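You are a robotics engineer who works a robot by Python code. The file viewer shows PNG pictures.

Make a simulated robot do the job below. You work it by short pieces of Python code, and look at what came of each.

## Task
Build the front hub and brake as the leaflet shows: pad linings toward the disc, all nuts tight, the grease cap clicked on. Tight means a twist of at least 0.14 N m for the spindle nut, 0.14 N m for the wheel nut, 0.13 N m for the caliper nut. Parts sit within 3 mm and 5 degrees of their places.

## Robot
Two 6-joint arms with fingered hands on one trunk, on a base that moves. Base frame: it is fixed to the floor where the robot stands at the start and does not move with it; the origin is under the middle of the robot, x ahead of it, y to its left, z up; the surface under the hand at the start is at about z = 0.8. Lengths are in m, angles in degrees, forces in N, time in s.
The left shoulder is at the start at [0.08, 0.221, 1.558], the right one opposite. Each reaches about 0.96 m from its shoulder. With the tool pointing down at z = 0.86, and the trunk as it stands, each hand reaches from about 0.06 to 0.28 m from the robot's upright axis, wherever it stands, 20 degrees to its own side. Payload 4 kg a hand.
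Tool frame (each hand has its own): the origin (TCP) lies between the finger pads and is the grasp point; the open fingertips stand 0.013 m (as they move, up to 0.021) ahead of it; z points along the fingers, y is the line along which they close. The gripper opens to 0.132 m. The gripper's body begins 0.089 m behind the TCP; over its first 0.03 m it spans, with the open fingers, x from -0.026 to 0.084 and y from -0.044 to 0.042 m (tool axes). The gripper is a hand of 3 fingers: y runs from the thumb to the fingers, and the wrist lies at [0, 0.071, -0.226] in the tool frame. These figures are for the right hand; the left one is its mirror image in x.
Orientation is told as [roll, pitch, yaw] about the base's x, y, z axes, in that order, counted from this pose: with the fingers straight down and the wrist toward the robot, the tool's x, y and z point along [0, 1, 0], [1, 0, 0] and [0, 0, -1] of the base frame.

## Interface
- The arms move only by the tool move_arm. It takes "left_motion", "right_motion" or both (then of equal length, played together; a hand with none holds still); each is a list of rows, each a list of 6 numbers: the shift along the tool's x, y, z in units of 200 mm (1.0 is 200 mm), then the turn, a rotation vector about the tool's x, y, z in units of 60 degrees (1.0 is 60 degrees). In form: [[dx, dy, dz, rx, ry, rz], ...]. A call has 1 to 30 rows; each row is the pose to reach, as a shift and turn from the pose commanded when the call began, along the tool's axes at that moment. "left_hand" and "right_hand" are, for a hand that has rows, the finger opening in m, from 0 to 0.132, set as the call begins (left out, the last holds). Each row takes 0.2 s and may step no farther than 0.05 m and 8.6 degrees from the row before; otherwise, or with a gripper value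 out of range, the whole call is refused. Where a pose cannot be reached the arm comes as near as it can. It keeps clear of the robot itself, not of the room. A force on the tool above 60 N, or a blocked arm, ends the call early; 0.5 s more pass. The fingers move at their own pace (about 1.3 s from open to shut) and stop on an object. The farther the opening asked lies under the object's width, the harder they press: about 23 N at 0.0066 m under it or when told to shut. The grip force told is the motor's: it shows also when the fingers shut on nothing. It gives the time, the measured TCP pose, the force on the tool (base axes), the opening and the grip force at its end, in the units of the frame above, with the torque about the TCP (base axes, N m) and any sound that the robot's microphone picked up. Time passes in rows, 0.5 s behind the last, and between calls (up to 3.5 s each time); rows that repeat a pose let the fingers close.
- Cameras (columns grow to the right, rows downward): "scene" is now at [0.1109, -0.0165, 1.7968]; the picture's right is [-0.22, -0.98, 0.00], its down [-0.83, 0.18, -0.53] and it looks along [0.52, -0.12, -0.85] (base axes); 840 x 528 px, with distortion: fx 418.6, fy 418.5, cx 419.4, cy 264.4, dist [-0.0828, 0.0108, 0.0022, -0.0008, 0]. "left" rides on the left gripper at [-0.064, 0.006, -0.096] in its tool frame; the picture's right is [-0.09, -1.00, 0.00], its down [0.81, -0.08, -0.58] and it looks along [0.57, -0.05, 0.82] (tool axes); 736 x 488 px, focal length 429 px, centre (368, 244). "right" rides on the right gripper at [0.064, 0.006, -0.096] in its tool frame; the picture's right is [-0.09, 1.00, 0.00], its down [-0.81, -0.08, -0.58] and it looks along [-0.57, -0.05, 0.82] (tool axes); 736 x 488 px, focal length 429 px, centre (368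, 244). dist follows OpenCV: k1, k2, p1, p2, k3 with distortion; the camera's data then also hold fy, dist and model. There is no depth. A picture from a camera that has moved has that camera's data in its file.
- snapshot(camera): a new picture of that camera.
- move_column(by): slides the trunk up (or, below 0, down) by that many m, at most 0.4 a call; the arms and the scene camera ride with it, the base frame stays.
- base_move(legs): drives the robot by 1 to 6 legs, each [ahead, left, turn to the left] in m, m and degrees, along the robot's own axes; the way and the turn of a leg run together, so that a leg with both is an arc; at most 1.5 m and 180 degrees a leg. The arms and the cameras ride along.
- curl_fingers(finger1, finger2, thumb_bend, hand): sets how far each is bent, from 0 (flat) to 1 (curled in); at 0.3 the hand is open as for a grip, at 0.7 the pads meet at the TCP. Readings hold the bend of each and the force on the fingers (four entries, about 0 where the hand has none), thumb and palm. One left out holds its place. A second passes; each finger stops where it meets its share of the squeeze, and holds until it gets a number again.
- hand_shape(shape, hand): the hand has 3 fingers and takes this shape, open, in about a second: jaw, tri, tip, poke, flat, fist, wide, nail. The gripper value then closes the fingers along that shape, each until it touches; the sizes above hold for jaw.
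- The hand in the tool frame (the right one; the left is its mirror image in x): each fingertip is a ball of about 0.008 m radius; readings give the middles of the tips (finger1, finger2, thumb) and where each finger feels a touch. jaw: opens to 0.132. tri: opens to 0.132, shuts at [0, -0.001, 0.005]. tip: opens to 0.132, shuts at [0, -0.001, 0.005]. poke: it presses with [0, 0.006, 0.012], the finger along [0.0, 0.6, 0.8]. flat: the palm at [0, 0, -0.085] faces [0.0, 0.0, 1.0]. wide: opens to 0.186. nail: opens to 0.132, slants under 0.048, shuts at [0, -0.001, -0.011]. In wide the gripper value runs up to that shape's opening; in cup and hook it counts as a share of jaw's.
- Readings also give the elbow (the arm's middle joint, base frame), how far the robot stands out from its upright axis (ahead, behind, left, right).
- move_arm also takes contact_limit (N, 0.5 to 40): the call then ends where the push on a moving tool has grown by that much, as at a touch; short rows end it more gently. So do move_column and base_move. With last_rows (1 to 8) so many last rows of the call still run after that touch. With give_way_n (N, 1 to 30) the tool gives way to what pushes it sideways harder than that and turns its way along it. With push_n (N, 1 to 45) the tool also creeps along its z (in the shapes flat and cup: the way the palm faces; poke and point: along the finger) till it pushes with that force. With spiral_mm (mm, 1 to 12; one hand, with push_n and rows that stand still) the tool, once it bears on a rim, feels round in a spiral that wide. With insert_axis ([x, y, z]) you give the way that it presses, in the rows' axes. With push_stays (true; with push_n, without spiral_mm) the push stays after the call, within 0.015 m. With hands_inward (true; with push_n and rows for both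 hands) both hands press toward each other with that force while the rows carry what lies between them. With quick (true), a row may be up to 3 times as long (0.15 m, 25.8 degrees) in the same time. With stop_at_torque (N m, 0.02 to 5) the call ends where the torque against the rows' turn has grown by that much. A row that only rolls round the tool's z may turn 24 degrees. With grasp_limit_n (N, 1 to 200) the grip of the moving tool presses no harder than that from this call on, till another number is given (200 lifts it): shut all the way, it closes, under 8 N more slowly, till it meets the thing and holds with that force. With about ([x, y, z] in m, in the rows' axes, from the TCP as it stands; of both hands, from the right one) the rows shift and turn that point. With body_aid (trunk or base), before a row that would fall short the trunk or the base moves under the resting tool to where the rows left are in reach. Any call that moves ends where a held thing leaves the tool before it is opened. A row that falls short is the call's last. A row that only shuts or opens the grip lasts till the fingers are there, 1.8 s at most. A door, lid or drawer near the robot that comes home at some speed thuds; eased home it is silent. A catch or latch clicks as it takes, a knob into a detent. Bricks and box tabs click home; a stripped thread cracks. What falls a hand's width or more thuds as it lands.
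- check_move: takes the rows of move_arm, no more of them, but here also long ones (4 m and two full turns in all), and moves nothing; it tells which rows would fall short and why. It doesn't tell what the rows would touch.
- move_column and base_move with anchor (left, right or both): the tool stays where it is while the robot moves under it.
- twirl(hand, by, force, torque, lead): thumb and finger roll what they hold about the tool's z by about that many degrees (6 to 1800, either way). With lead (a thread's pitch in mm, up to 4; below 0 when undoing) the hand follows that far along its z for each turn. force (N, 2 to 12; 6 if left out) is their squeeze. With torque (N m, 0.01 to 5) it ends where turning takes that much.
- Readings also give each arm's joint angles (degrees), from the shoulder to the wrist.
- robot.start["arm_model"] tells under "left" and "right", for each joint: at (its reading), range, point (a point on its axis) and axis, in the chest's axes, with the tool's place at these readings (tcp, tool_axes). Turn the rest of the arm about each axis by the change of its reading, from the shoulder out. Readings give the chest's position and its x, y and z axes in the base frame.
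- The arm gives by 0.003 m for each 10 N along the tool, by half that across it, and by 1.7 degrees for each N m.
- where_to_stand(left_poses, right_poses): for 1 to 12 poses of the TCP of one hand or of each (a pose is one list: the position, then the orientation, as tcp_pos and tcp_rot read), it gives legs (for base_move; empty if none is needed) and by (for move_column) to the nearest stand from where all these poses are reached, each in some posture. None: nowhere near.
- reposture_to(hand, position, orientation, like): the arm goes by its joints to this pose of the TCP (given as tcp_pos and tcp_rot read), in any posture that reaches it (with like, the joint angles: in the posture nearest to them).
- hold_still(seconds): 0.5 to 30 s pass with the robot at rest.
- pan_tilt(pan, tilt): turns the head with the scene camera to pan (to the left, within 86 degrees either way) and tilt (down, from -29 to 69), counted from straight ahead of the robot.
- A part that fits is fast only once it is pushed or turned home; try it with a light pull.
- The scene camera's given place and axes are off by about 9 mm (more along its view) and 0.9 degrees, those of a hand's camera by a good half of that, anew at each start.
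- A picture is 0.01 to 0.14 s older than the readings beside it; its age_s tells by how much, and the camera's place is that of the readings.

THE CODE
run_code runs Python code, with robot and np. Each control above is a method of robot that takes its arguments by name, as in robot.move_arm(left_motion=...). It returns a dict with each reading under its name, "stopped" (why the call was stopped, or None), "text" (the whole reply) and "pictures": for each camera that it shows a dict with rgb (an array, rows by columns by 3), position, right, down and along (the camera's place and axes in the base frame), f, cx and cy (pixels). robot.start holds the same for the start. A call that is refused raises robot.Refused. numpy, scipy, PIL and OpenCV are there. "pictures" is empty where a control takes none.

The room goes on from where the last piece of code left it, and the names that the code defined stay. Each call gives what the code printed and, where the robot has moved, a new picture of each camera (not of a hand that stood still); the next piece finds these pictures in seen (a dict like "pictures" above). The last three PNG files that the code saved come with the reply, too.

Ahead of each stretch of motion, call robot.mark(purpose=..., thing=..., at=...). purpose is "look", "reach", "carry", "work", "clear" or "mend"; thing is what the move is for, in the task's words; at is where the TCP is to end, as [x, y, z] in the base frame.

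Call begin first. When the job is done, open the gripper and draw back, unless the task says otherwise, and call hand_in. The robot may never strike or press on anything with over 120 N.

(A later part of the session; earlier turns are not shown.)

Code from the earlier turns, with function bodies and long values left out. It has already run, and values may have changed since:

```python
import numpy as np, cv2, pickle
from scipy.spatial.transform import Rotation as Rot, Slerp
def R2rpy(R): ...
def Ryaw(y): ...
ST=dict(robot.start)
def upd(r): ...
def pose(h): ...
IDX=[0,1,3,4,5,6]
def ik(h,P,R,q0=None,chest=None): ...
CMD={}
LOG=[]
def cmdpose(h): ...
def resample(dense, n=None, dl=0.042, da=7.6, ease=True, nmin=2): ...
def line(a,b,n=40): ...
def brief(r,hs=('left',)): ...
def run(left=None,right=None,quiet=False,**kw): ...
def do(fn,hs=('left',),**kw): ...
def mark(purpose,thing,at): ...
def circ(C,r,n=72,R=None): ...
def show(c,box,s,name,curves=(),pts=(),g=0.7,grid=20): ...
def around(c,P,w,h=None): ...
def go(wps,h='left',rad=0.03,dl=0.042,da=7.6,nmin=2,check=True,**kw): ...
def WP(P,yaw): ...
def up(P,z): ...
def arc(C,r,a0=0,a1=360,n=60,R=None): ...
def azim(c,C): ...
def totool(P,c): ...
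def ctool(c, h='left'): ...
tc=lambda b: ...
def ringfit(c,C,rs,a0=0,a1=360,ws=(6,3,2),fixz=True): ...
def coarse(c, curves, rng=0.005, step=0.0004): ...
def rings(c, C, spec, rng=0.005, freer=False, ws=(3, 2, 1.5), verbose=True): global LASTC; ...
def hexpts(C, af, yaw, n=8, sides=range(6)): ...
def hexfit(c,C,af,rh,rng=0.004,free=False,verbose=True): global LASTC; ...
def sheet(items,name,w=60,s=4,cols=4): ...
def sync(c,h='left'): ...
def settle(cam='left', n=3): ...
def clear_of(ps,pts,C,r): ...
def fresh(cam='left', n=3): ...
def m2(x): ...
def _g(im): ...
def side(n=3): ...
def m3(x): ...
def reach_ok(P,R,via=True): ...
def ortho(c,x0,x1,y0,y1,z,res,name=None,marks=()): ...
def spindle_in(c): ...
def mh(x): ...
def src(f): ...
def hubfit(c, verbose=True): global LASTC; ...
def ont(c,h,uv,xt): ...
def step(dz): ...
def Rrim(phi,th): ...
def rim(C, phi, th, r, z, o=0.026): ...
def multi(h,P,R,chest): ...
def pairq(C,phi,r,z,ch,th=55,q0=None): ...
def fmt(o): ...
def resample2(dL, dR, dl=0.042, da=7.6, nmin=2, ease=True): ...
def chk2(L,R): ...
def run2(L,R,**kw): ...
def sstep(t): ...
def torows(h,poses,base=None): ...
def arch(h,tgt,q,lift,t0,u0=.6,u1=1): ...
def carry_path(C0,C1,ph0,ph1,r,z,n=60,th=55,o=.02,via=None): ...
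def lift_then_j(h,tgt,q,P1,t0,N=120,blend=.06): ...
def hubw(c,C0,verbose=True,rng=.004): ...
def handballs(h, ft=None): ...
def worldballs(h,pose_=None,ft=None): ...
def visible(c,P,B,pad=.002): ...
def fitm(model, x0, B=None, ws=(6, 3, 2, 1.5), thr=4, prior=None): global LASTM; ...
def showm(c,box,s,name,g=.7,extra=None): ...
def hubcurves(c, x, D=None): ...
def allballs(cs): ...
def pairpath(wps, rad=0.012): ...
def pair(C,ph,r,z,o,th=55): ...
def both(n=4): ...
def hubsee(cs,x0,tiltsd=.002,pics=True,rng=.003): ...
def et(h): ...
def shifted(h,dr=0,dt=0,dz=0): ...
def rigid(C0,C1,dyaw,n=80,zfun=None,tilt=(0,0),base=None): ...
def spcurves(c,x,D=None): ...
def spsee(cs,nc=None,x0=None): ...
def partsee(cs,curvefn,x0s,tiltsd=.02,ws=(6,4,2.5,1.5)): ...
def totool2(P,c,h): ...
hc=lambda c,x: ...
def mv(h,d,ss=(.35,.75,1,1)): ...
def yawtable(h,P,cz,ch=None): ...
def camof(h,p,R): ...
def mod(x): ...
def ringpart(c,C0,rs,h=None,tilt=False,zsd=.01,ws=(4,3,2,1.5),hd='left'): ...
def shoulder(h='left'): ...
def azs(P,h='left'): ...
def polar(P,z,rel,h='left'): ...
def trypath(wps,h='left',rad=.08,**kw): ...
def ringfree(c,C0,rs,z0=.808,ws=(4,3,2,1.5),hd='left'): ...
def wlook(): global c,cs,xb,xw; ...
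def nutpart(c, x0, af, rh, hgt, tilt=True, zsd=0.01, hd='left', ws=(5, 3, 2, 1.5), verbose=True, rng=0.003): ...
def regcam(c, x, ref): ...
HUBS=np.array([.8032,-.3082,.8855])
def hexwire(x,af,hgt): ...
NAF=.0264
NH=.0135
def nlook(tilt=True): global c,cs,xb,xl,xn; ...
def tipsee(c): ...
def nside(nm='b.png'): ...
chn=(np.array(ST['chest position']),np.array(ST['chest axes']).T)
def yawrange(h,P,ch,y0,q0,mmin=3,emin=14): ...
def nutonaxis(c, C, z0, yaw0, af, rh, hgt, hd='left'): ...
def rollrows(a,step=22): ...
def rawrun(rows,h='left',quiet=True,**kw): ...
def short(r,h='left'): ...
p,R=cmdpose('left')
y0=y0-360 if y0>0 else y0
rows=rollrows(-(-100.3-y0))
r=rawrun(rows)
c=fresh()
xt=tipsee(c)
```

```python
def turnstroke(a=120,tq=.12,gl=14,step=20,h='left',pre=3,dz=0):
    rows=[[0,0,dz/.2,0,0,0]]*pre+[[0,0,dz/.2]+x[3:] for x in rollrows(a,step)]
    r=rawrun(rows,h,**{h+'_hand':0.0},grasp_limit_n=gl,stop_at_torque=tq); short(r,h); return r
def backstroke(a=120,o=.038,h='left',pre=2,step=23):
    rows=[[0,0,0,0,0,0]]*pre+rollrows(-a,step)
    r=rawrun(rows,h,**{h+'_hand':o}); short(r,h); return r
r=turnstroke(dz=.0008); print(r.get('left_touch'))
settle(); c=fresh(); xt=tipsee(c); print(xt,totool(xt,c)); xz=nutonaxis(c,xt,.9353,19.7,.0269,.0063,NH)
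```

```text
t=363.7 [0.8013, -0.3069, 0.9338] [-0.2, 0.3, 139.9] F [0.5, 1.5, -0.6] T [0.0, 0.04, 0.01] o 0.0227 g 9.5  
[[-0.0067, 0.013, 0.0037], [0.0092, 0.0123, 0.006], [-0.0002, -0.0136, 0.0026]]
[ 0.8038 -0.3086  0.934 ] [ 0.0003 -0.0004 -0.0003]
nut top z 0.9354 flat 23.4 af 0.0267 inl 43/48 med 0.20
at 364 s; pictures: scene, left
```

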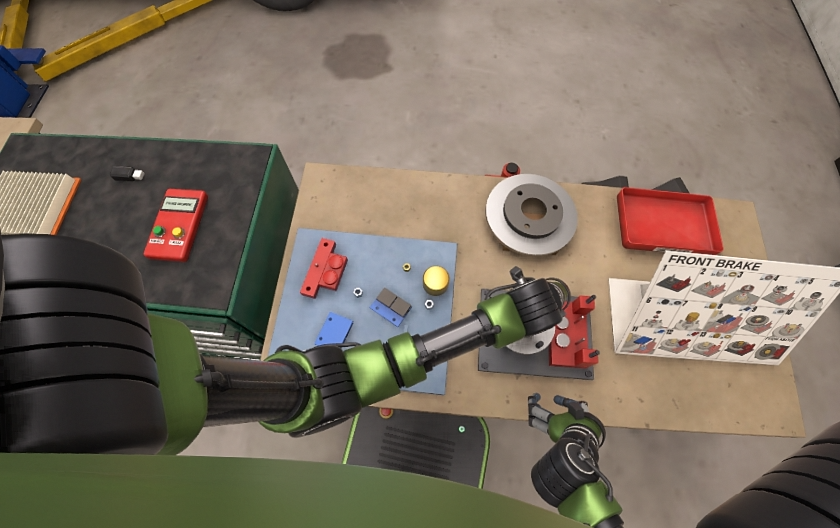

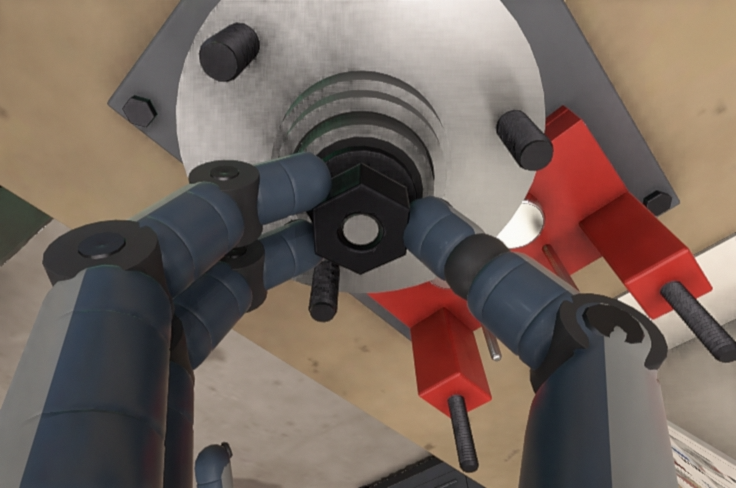

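```python
ztop=.9354
for k in range(8):
    r=backstroke()
    settle(); c=fresh(); xt=tipsee(c); xz=nutonaxis(c,xt,ztop,21,.0268,.0063,NH); ztop=xz[0]; o=totool(xt,c); ztcp=.934+o[2]; print('  axis in tool',o)
    if np.abs(o[:2]).max()>.0025 or abs(xz[1]-21)>12: print('check'); break
    dz=float(np.clip(ztcp-max(.931,ztop-.0015),-.001,.0015))
    r=turnstroke(dz=dz)
    ztop-=.0006
    if r['stopped'] or not(.019<r['left_opening']<.027): break
```

```text
t=367.8 [0.8033, -0.3089, 0.9348] [0.0, 0.1, -100.2] F [0.9, -0.3, -0.8] T [-0.02, -0.02, 0.0] o 0.0394 g 0.0  
nut top z 0.9354 flat 24.0 af 0.0267 inl 53/60 med 0.19
  axis in tool [0.0004 0.0004 0.0009]
t=370.3 [0.8044, -0.3071, 0.9326] [-0.7, 0.3, 139.7] F [2.4, 0.1, 0.3] T [0.02, 0.01, 0.06] o 0.0221 g 13.8  
t=373.6 [0.8037, -0.3081, 0.9334] [0.3, 0.0, -100.1] F [0.1, -0.1, -0.1] T [0.02, 0.03, -0.03] o 0.0383 g 0.0  
nut top z 0.9347 flat 42.4 af 0.0271 inl 43/60 med 0.24
  axis in tool [ 0.0005 -0.0001 -0.0002]
check
at 374 s; pictures: scene, left
```

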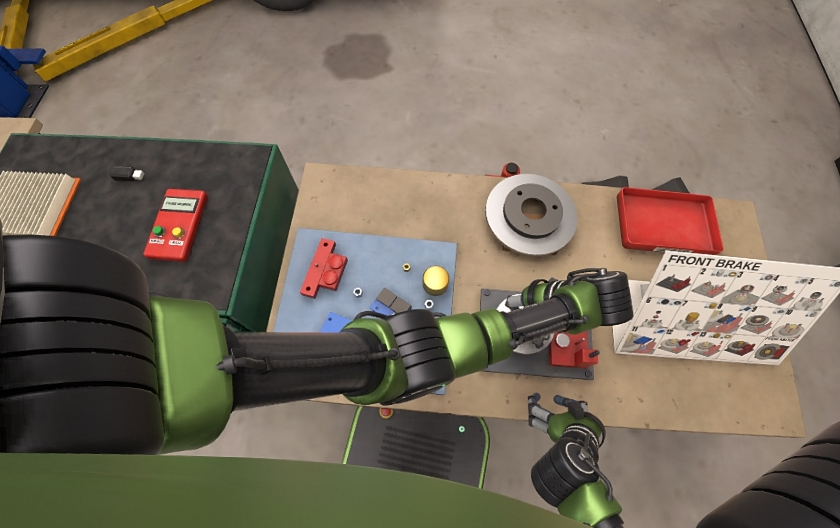

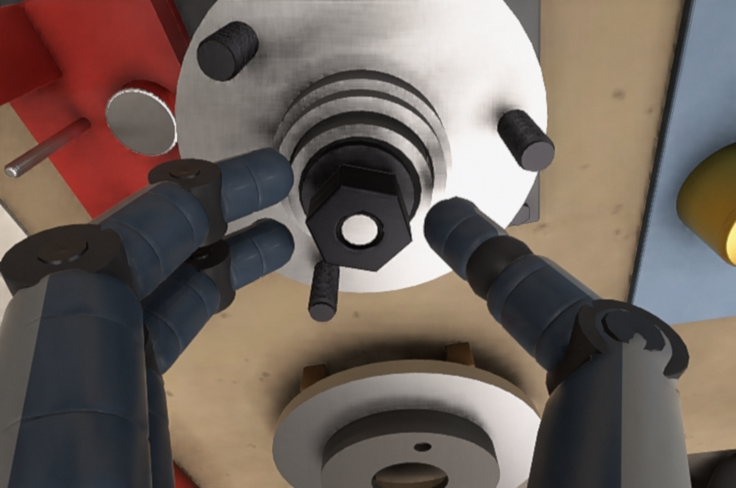

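```python
for k in range(9):
    dz=float(np.clip(ztcp-max(.931,ztop-.0015),-.001,.0015))
    r=turnstroke(dz=dz); ztop-=.0006
    if r['stopped'] or not(.018<r['left_opening']<.029): break
    r=backstroke()
    settle(); c=fresh(); xt=tipsee(c); xz=nutonaxis(c,xt,ztop,None,.0269,.0063,NH); ztop=xz[0]; o=totool(xt,c); ztcp=.934+o[2]; print('  axis in tool',o)
    if np.abs(o[:2]).max()>.0025 or ztop<.9304: print('check'); break
```

```text
t=376.7 [0.8042, -0.3076, 0.9316] [-0.6, 0.3, 139.8] F [2.8, 1.7, 0.2] T [0.06, -0.01, -0.01] o 0.0221 g 13.5  
t=379.9 [0.8035, -0.3076, 0.932] [0.5, 0.2, -100.2] F [0.0, -0.5, -0.3] T [0.03, 0.01, -0.01] o 0.0384 g 0.2  
nut top z 0.9342 flat 41.3 af 0.0270 inl 46/60 med 0.19
  axis in tool [ 0.0002  0.0004 -0.0007]
t=383.1 [0.8044, -0.3063, 0.9308] [-0.4, 0.3, 139.7] F [1.7, 3.0, 0.1] T [0.02, 0.0, 0.03] o 0.0215 g 13.7  
t=386.3 [0.8022, -0.3084, 0.9324] [0.4, 0.3, -100.2] F [0.5, -0.3, -0.2] T [0.03, -0.03, -0.01] o 0.0396 g 0.0  
nut top z 0.9336 flat 41.3 af 0.0268 inl 43/60 med 0.18
  axis in tool [ 0.0007 -0.0001 -0.0011]
t=389.6 [0.8045, -0.3076, 0.9299] [-0.4, 0.6, 139.5] F [2.8, 2.5, 0.1] T [0.06, -0.01, 0.02] o 0.0231 g 13.9  
t=392.8 [0.8024, -0.3083, 0.9308] [0.4, 0.2, -100.2] F [0.6, -0.9, 0.1] T [-0.01, 0.0, 0.02] o 0.0378 g 0.1  
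nut top z 0.9330 flat 40.7 af 0.0271 inl 42/59 med 0.13
  axis in tool [ 0.0007 -0.0001 -0.0009]
t=395.3 [0.8015, -0.3082, 0.9291] [-0.7, 0.0, 139.5] F [-3.6, -1.0, 0.8] T [0.04, 0.11, 0.04] o 0.0219 g 14.2  
t=398.5 [0.8027, -0.3073, 0.9296] [0.4, 0.2, -100.3] F [0.1, -0.2, 0.4] T [-0.01, -0.03, -0.04] o 0.0381 g 0.0  
nut top z 0.9328 flat 15.8 af 0.0270 inl 57/60 med 0.18
  axis in tool [ 0.0008  0.0004 -0.0031]
t=402.0 [0.8042, -0.309, 0.9298] [0.0, 0.4, 139.7] F [2.5, -1.7, 0.8] T [0.03, 0.05, 0.02] o 0.0201 g 14.2  
t=405.2 [0.8034, -0.3081, 0.9299] [0.4, 0.2, -100.2] F [-0.6, 0.2, 0.6] T [0.03, 0.0, -0.01] o 0.0385 g 0.1  
nut top z 0.9323 flat 15.2 af 0.0267 inl 57/60 med 0.14
  axis in tool [-0.0005  0.0004 -0.0043]
t=408.4 [0.804, -0.3082, 0.9301] [-0.4, 0.2, 139.6] F [0.9, -0.8, 0.2] T [0.0, 0.03, 0.02] o 0.0219 g 10.1  
t=411.6 [0.8034, -0.3077, 0.9309] [0.2, 0.0, -100.1] F [-0.8, -0.5, -0.4] T [-0.02, 0.01, 0.02] o 0.0394 g 0.0  
nut top z 0.9316 flat 14.8 af 0.0269 inl 56/60 med 0.14
  axis in tool [ 0.0012  0.0003 -0.0021]
t=414.8 [0.8042, -0.3081, 0.9294] [-0.4, 0.2, 139.7] F [-0.1, -1.2, 0.4] T [0.0, 0.04, 0.08] o 0.0236 g 14.2  
t=418.0 [0.8027, -0.3079, 0.9289] [0.3, 0.0, -100.1] F [0.1, -0.7, 1.5] T [0.0, -0.01, -0.01] o 0.0373 g 0.1  
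nut top z 0.9311 flat 14.8 af 0.0267 inl 58/60 med 0.14
  axis in tool [ 0.0002  0.0008 -0.004 ]
t=420.6 [0.8007, -0.3035, 0.9296] [-0.6, 0.1, -144.2] F [-1.6, 6.6, 0.5] T [-0.01, 0.04, -0.04] o 0.0226 g 13.8 stopped in row 7 (left hand): the torque grew by the amount asked; the commanded pose is now the measured one
at 421 s; pictures: scene, left
```

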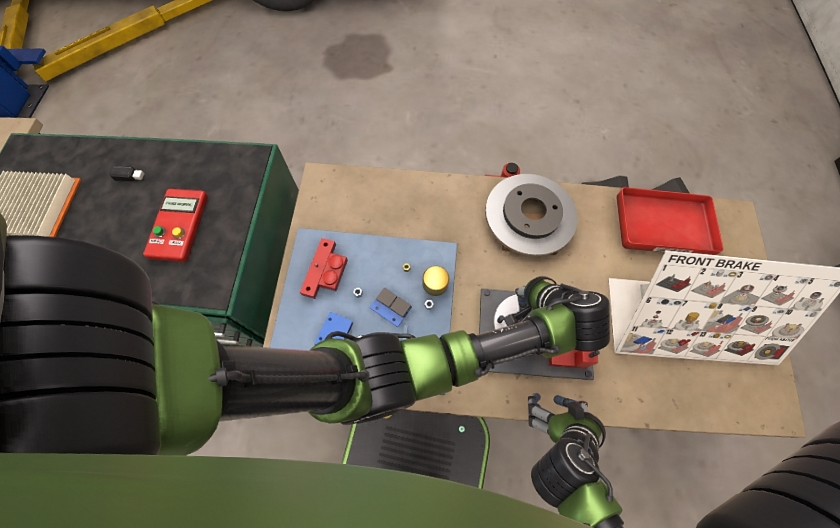

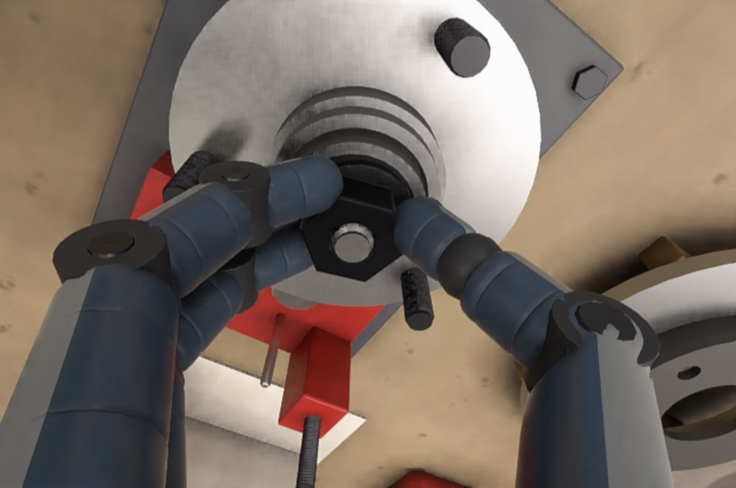

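```python
print(r.get('left_touch'),r['left_fingertips'],r['left_finger forces'])
settle(); c=fresh(); sync(c); xt=tipsee(c); xz=nutonaxis(c,xt,.931,None,.0269,.0063,NH); print(totool(xt,c),ctool(c)[0])
show(c,(270,130,450,310),5.5,'a.png',[],g=.55); _=nside()
```

```text
[[-0.0075, 0.0097, 0.003], [0.009, 0.0134, 0.0053], [0.0021, -0.0113, 0.0023]] [[-0.0114, 0.0127, 0.0025], [0.012, 0.0189, 0.005], [0.0001, -0.0175, 0.0027]] [5.4, 6.5, 0.1, 0.0, 12.2, 0.1]
nut top z 0.9308 flat 54.1 af 0.0271 inl 32/32 med 0.05
[ 0.0045  0.0015 -0.0036] [ 0.8015 -0.3034  0.9304]
right [ 0.8032 -0.3088  0.8873] [0.3688 0.0145] inl 160/254 med 0.41 in tool [-0.1326  0.0006  0.1143]
at 421 s; pictures: a.png, b.png
```

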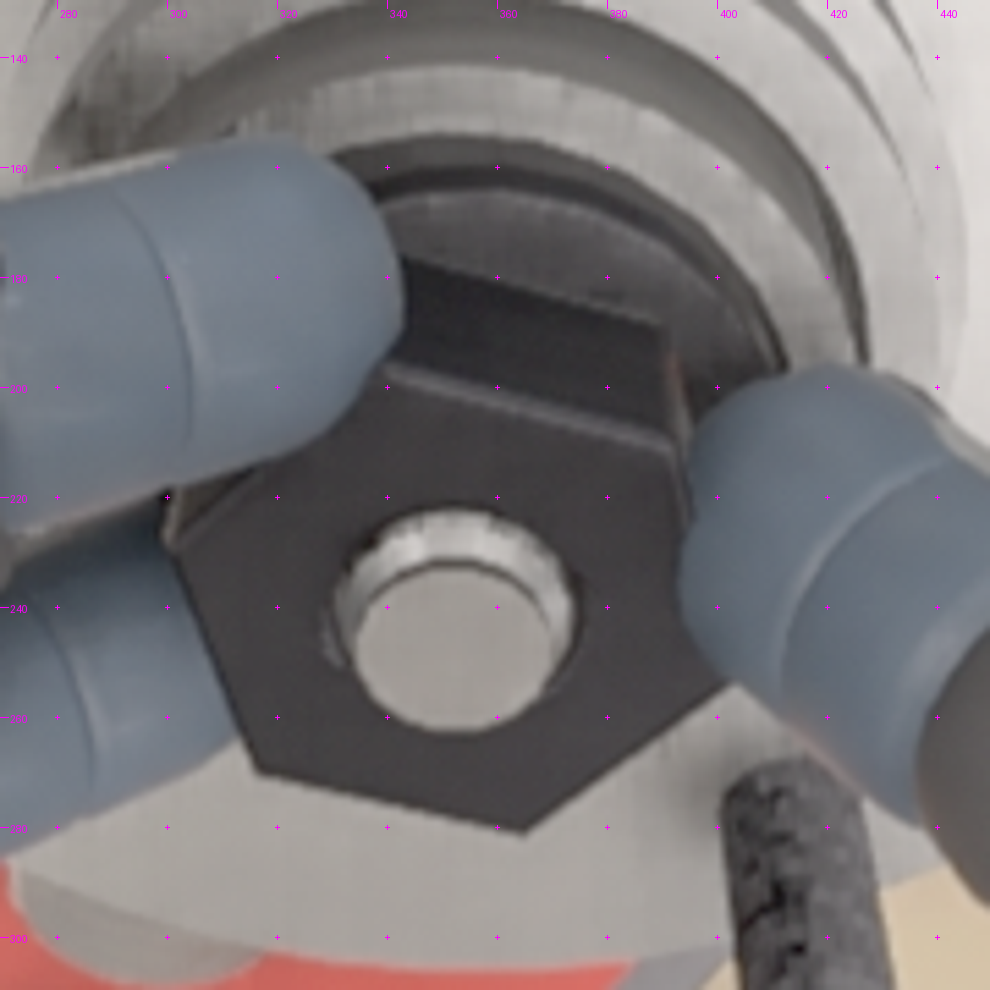

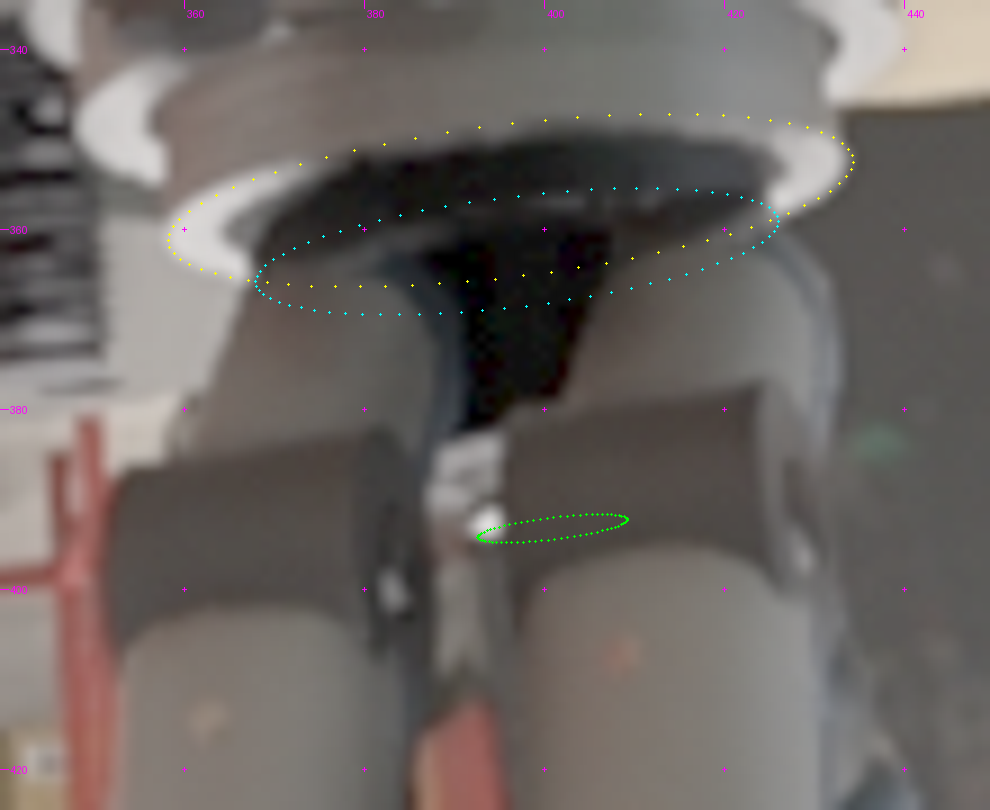

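```python
p,R=cmdpose('left'); yg=xz[1]-180
r=run(left=[(p,R)]*2+resample(line((p,R),WP(up(xt,.9305),yg)),da=7),left_hand=0.038,quiet=True); short(r)
settle(); c=fresh(); sync(c); xt=tipsee(c); xz=nutonaxis(c,xt,.931,54.1,.0269,.0063,NH); o=totool(xt,c); print(o,R2rpy(ctool(c)[1]))
r=rawrun([[float(o[0]/.2),float(o[1]/.2),0,0,0,0]]*5,left_hand=0.0,grasp_limit_n=200); short(r); print(r.get('left_touch'),r['left_finger forces'])
```

```text
t=424.0 [0.8016, -0.3096, 0.9292] [0.3, 0.2, -125.6] F [-0.6, -0.2, 0.2] T [-0.01, 0.0, 0.0] o 0.0375 g 0.0  
nut top z 0.9309 flat 54.5 af 0.0267 inl 57/60 med 0.14
[-0.0006 -0.0012 -0.0044] [   0.1204    0.1352 -125.5558]
t=425.6 [0.8037, -0.3055, 0.9294] [0.2, 0.2, -125.6] F [1.6, 2.3, -0.8] T [-0.02, -0.01, 0.06] o 0.0220 g 23.1  
[[-0.0082, 0.0143, 0.0045], [0.0069, 0.0135, 0.0047], [0.0, -0.0121, 0.0041]] [8.4, 8.1, 0.0, 0.0, 18.6, 0.0]
at 426 s; pictures: scene, left
```

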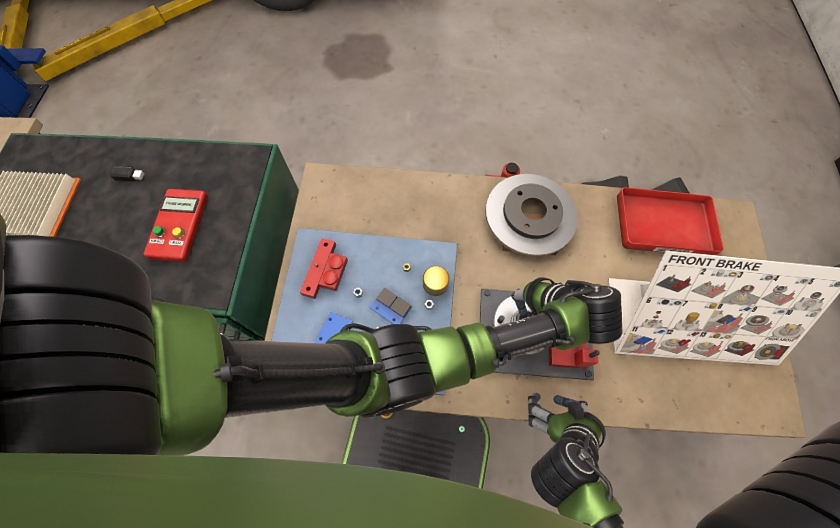

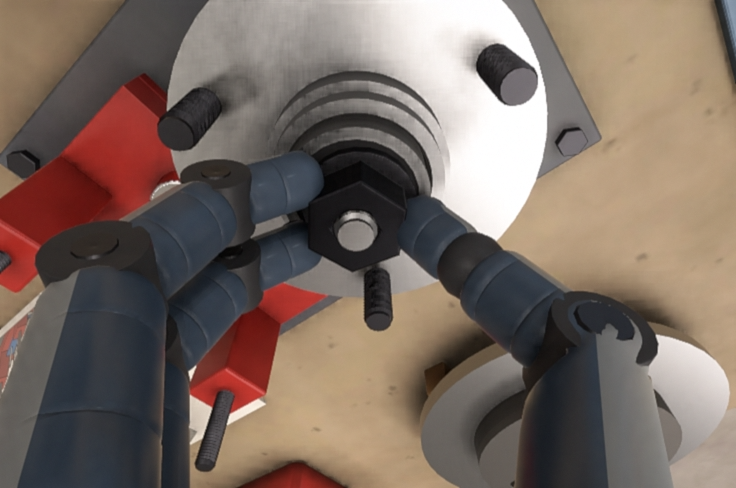

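```python
def tighten(a,tq=.24,step=3,h='left'):
    n=int(np.ceil(a/step)); rows=[[0,0,0,0,0,float(a*(k+1)/n/60)] for k in range(n)]
    r=rawrun(rows+rows[-1:],h,stop_at_torque=tq); short(r,h); return r
def nstate(z=.931,af=.0269,C=None):
    global c,xt,xz
    settle(); c=fresh(); xt=tipsee(c); xz=nutonaxis(c,xt,z,None,af,.0063,NH); p,R=ctool(c); F=np.array(ST['left_force'])
    print('  axis in tool',totool(xt,c),'torque about axis %.3f'%(ST['left_ft_torque'][2]+np.cross(p-xt,F)[2]),'hand yaw %.1f'%R2rpy(R)[2],ST['left_finger forces'])
for k in range(3):
    r=tighten(9); nstate()
    if r['stopped'] or r['left_ft_torque'][2]>.19: break
```

```text
t=427.0 [0.803, -0.3066, 0.9292] [0.0, -0.2, -134.7] F [1.0, 3.1, -0.3] T [-0.09, 0.05, 0.07] o 0.0228 g 22.8  
nut top z 0.9309 flat 53.5 af 0.0268 inl 40/42 med 0.13
  axis in tool [ 0.0009  0.0014 -0.0051] torque about axis 0.069 hand yaw -134.6 [8.0, 12.9, 0.1, 0.1, 22.9, 0.1]
t=428.0 [0.8024, -0.3052, 0.9284] [0.1, -0.1, -143.6] F [-3.4, 8.1, 0.1] T [-0.08, 0.12, 0.17] o 0.0218 g 23.0  
nut top z 0.9309 flat 53.5 af 0.0268 inl 42/45 med 0.11
  axis in tool [ 0.0026  0.0013 -0.0053] torque about axis 0.176 hand yaw -143.6 [6.6, 13.6, 0.0, 0.0, 23.5, 0.0]
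t=429.0 [0.8026, -0.3047, 0.9285] [-0.1, 0.0, -152.0] F [-2.0, 9.3, 0.4] T [-0.07, 0.11, 0.29] o 0.0213 g 23.2  
nut top z 0.9306 flat 49.5 af 0.0273 inl 32/33 med 0.10
  axis in tool [ 0.0045  0.0014 -0.0034] torque about axis 0.291 hand yaw -152.0 [5.6, 15.0, 0.0, 0.1, 24.8, 0.1]
at 429 s; pictures: scene, left
```

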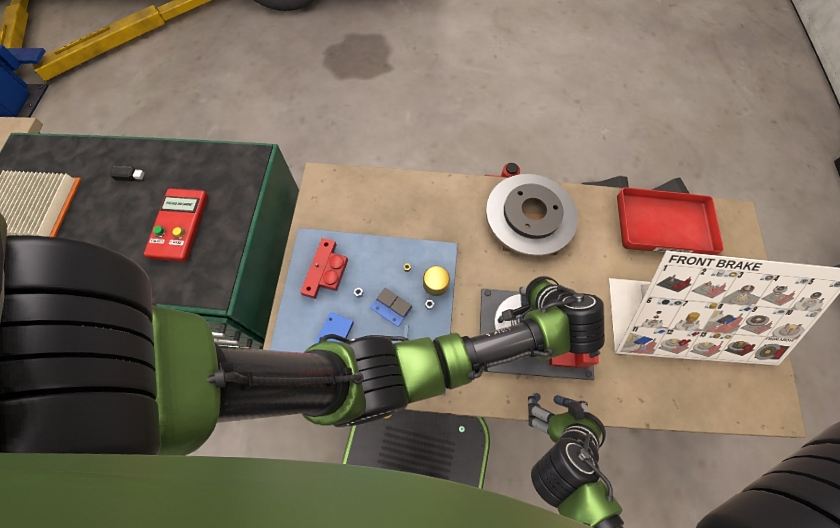

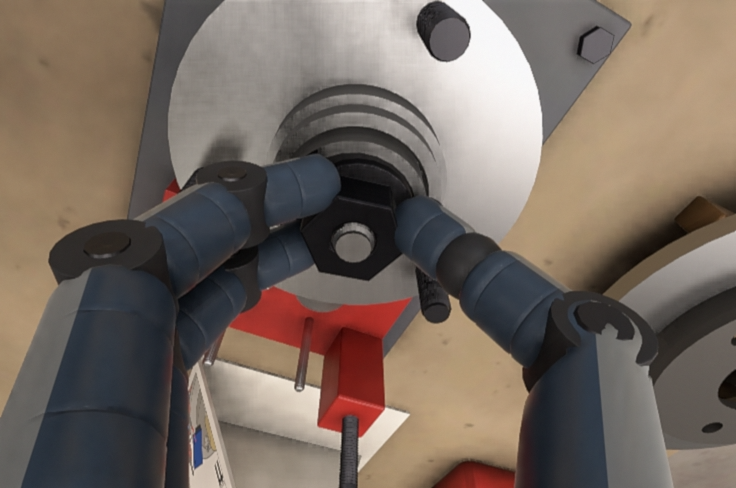

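```python
p,R=cmdpose('left'); mark('clear','spindle nut',up(p,.965))
r=run(left=[(p,R)]*2+[(up(p,z),R) for z in(.936,.95,.962)],left_hand=0.045,quiet=True); short(r)
CP=np.array([.8768,-.0926,.851]); mark('reach','grease cap',up(CP,.842)); YC=-135
wps=[WP([.825,-.24,.965],-146),WP(up(CP,.925),YC),WP(up(CP,.893),YC)]
assert trypath(wps,rad=.05)
r=go(wps,rad=.05,left_hand=0.078)
settle(); c=fresh(); sync(c); _=nside(); show(c,around(c,CP,120),4.2,'a.png',[circ(CP,.031),circ(up(CP,.808),.031)],g=.8)
```

```text
t=432.6 [0.8046, -0.3071, 0.9626] [0.2, 0.1, -152.5] F [1.3, 0.2, 0.5] T [-0.02, -0.02, -0.03] o 0.0448 g 0.1  
8 {'err': 0.0, 'margin': 23.3, 'jump': 4.8, 'elbow': 78, 'q': [-35.0, 3.0, 0.0, 81.0, -40.0, -79.0, -94.0]} every row is in reach left fingertips at the last pose, as now bent (base frame): [[0.848, -0.107, 0.888], [0.866, -0.123, 0.888], [0.901, -0.071, 0.888]]
t=434.8 stopped=None
 left pos [0.8784, -0.0919, 0.8925] rot [0.2, 0.0, -135.2] F [0.7, -0.9, -0.9] T [0.02, -0.03, 0.0] open 0.0774 grip 0.1
 left joints allow a turn about the tool's z of: [60.0, -70.0]
right [ 0.8009 -0.3085  0.8879] [0.4641 0.0042] inl 188/263 med 0.30 in tool [-0.1319  0.0001  0.1138]
at 435 s; pictures: scene, left, b.png, a.png
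```

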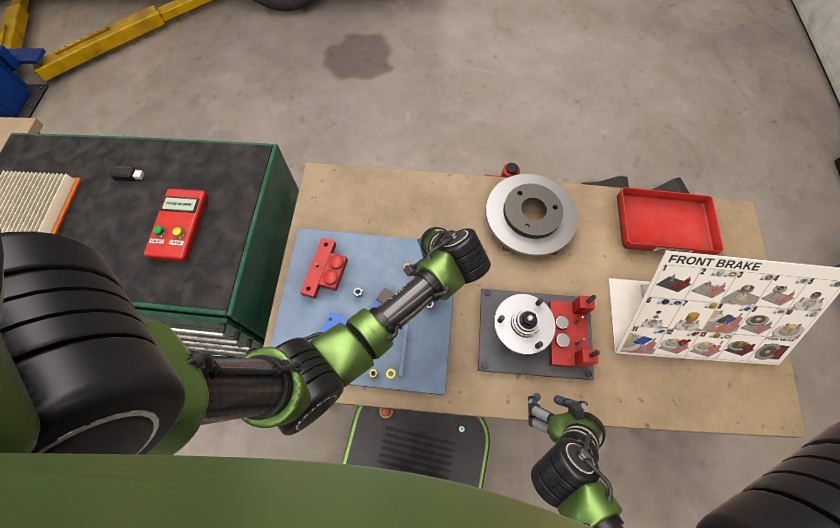

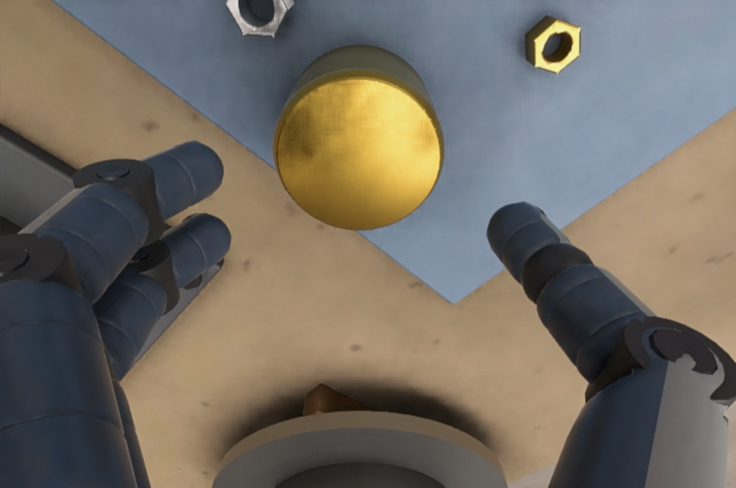

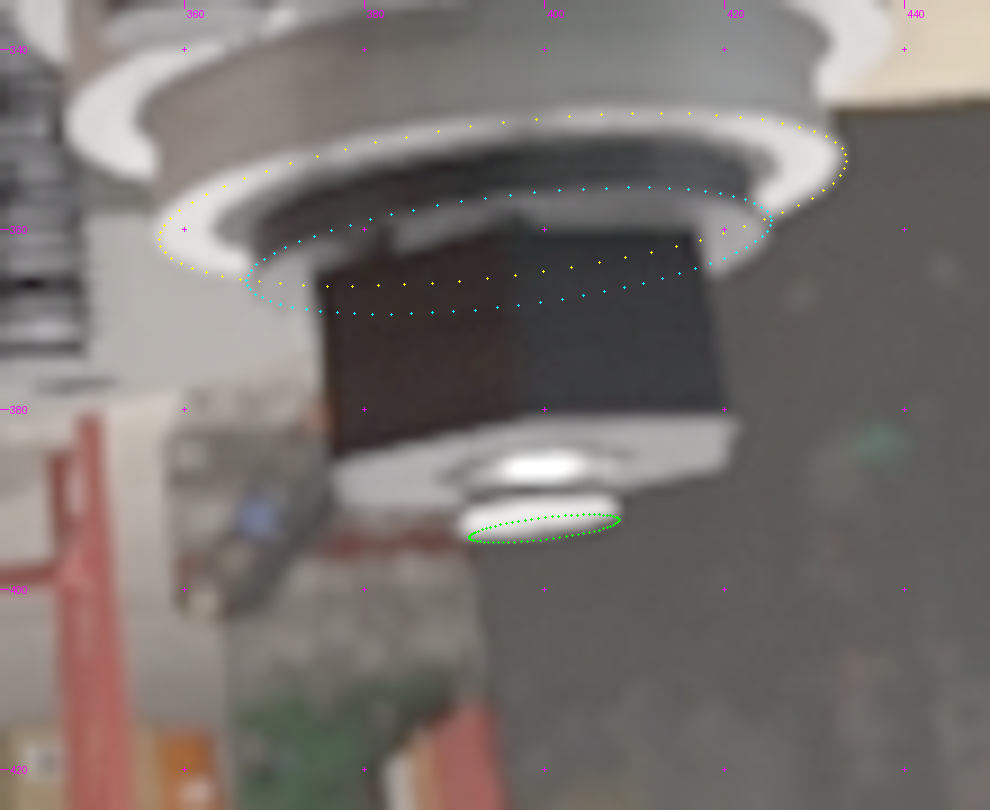

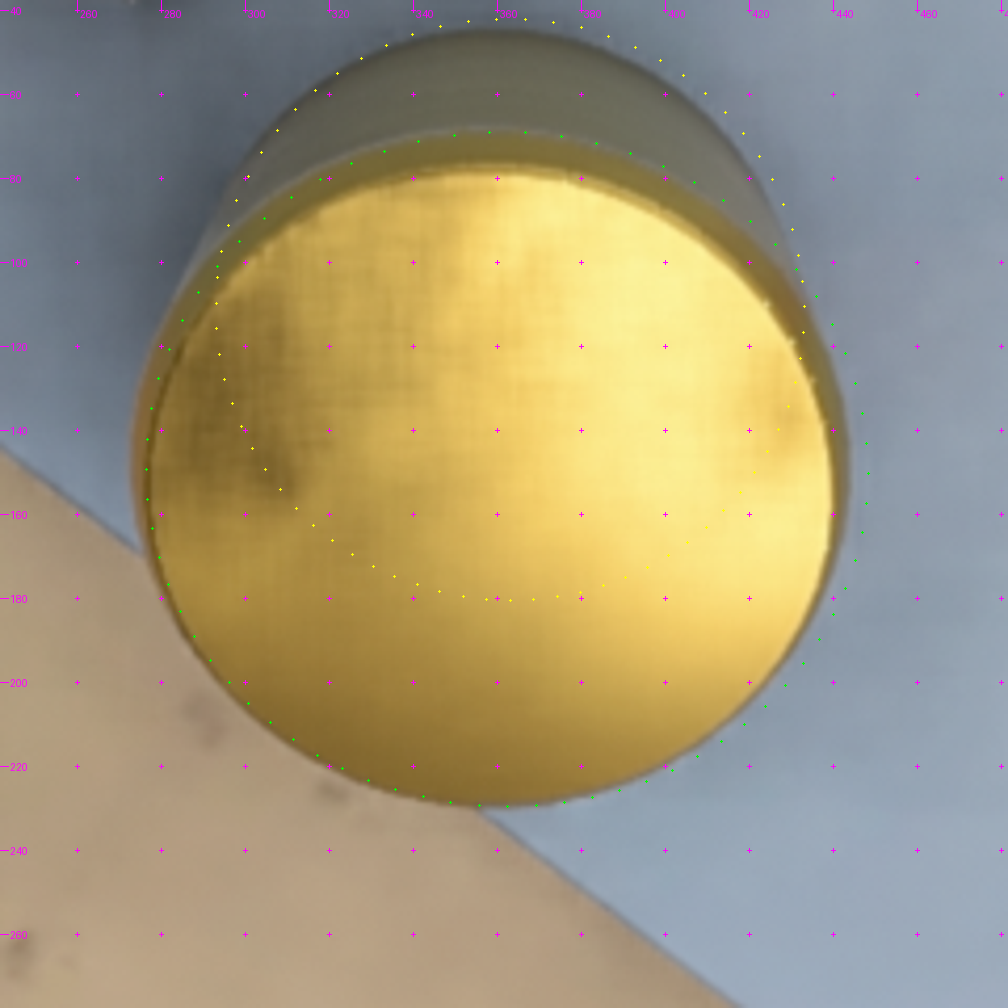

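```python
cs=both()
c=cs['left']
from PIL import Image
Image.fromarray(c['raw']['rgb']).save('a.png')
s=fresh('scene',3); Image.fromarray(s['raw']['rgb']).resize((1680,1056),Image.LANCZOS).save('b.png')
Image.fromarray(cs['right']['raw']['rgb']).save('c.png')
print(pose('left'),cmdpose('left'))
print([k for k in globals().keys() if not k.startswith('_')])
```

```text
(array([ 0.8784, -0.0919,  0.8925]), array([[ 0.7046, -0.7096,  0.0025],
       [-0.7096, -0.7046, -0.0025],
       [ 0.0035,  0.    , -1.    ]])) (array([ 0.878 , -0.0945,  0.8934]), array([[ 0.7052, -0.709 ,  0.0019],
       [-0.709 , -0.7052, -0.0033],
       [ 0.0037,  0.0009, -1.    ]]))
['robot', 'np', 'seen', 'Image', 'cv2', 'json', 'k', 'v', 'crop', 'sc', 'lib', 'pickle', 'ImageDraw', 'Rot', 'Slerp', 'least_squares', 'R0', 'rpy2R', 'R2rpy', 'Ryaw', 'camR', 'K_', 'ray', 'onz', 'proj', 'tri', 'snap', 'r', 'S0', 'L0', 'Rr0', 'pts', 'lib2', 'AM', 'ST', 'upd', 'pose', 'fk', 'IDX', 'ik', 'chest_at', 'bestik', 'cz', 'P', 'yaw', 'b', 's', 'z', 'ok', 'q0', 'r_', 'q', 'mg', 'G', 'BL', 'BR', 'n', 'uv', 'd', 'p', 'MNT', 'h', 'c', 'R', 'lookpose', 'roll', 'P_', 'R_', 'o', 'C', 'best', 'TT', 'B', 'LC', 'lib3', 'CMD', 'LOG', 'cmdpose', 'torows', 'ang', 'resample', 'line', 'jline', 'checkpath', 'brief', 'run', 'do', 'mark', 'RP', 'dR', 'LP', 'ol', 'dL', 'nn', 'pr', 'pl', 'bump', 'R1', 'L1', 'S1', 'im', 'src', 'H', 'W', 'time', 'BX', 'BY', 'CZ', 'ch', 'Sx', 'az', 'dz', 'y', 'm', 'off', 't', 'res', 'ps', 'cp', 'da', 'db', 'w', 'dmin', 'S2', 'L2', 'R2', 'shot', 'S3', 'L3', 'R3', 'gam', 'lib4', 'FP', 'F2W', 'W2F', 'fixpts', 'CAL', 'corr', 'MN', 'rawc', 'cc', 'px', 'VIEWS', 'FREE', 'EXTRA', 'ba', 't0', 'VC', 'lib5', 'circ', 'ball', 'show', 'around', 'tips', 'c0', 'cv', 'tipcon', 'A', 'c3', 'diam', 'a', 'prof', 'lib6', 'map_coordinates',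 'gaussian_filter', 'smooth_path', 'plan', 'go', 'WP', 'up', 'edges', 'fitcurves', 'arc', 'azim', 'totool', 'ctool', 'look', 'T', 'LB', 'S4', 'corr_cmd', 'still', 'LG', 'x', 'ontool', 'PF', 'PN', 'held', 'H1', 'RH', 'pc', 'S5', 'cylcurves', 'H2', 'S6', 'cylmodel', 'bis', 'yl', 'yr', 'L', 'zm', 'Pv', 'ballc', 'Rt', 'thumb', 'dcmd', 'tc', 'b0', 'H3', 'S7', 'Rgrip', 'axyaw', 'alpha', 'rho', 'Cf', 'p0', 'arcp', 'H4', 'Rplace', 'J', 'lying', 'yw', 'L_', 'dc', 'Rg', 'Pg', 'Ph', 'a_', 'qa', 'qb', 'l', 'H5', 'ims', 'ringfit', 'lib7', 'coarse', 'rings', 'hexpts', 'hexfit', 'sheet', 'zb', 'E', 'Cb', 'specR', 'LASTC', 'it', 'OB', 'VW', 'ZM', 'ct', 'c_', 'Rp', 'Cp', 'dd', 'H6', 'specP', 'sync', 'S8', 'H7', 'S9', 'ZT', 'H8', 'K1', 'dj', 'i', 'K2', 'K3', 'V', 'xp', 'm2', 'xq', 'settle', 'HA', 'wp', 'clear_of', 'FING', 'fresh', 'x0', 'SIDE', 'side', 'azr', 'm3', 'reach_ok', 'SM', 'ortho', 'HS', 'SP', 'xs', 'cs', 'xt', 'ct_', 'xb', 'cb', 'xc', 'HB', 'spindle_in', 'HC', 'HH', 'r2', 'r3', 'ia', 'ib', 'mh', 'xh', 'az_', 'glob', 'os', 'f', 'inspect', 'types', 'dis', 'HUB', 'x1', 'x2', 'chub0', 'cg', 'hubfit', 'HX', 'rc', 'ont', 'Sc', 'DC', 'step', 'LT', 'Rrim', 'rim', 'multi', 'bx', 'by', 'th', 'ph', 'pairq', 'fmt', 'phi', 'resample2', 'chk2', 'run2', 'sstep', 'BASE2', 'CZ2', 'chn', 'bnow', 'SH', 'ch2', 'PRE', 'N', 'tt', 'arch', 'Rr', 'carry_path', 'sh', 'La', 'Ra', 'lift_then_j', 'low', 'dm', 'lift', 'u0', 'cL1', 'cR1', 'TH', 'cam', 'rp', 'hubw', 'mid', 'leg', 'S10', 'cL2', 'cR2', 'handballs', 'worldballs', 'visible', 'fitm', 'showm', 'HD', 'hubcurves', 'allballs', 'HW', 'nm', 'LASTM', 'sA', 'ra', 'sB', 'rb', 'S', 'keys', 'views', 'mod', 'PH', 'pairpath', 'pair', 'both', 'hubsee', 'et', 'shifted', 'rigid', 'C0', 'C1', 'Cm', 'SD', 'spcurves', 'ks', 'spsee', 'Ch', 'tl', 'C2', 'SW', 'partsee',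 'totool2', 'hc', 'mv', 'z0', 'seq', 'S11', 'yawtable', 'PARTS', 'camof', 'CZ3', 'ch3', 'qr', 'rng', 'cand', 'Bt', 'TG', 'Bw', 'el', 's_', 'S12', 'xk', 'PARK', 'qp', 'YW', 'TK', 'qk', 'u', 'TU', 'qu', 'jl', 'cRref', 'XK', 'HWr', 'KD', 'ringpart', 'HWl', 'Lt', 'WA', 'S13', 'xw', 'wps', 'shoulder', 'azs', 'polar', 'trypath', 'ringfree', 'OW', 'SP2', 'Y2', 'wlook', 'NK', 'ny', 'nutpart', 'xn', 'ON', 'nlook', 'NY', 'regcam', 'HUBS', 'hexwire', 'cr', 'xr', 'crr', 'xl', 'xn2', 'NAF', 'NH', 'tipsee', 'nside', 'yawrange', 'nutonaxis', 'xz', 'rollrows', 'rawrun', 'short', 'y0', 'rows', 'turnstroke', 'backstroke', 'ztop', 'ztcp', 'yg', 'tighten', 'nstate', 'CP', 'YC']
at 435 s; pictures: a.png, b.png, c.png
```

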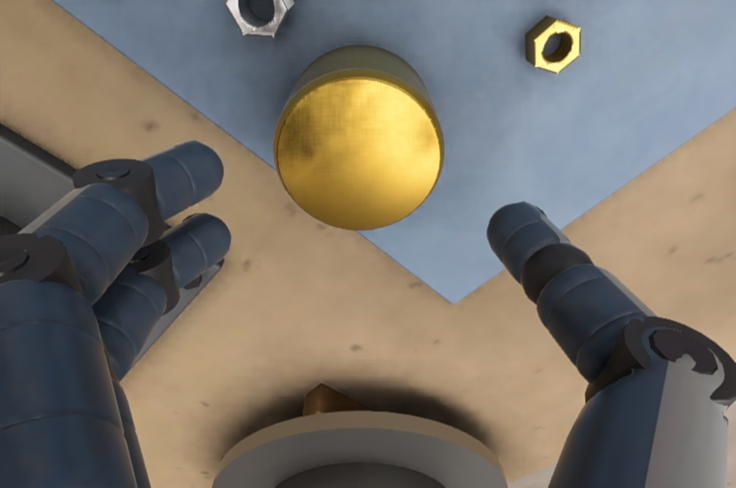

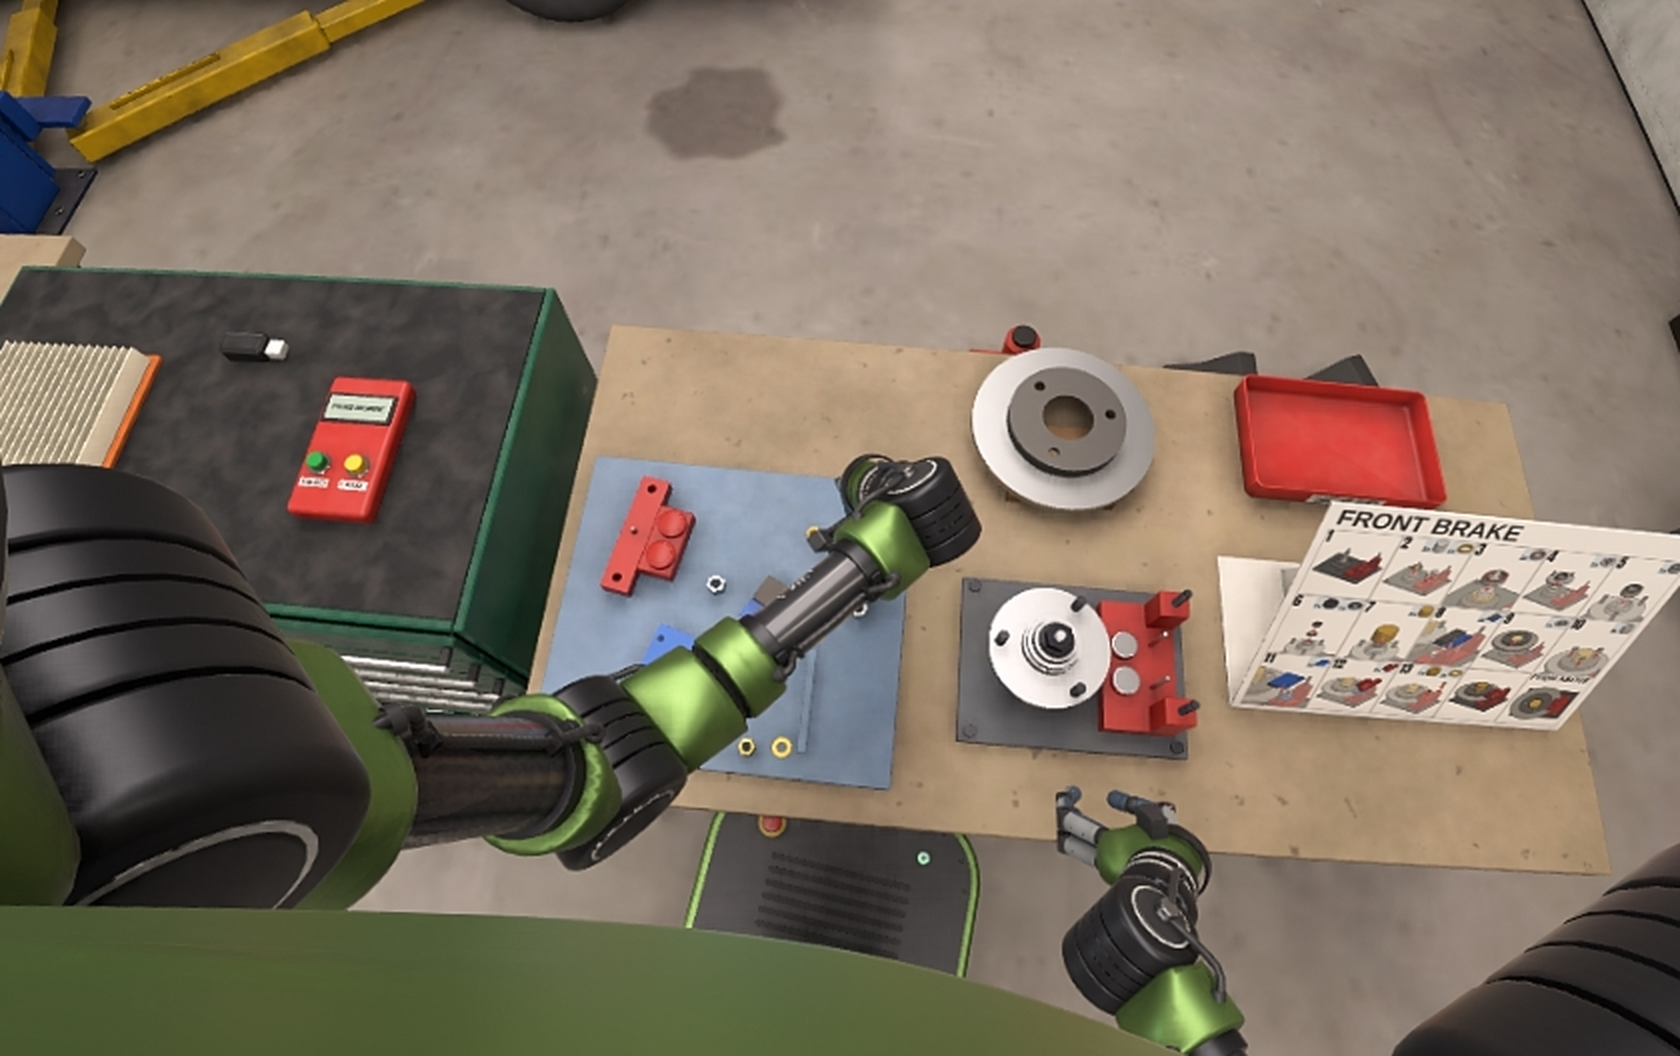

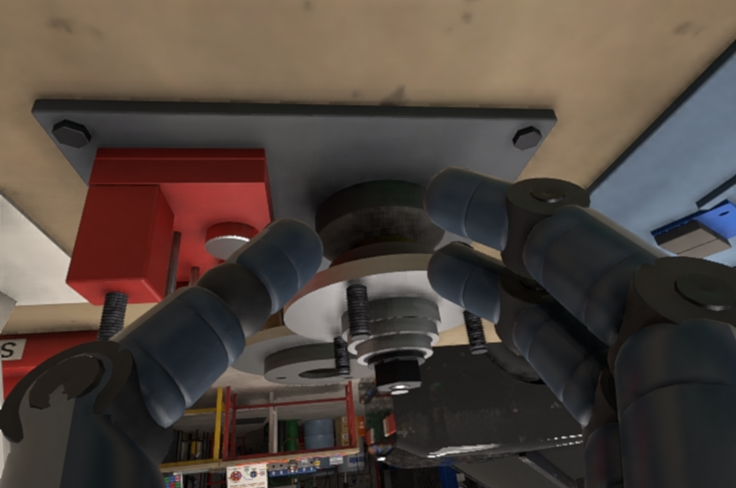

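```python
B=allballs({'left':c})
def capmod(c,x,z0=None):
    # x: cx,cy,ztop,r_top,r_out,chamfer h
    C=np.array([x[0],x[1],x[2]]); az=azim(c,C)
    o=[(c,arc(C,x[3],az-80,az+80,40)),(c,arc(C-[0,0,x[5]],x[4],az-75,az+75,40)),(c,arc(C,x[3],az+130,az+230,30)),(c,arc(up(C,.808 if z0 is None else z0),x[4],az-55,az+55,30))]
    return o
for zt in(.850,.853):
    x,q=fitm(lambda x:capmod(c,x),[.8757,-.0937,zt,.029,.031,.002],B,ws=(5,3,2,1.5)); print(x,q,totool(x[:3],c))
showm(c,(260,30,460,240),5,'a.png',g=.7)
show(c,(260,30,460,240),5,'b.png',g=.7)
```

```text
[ 0.8768 -0.0945  0.8519  0.0294  0.0315  0.0033] inl 131/140 med 0.16 [-0.001   0.0008  0.0415]
[ 0.8768 -0.0945  0.8519  0.0294  0.0315  0.0033] inl 131/140 med 0.16 [-0.001   0.0008  0.0415]
at 435 s; pictures: a.png, b.png
```

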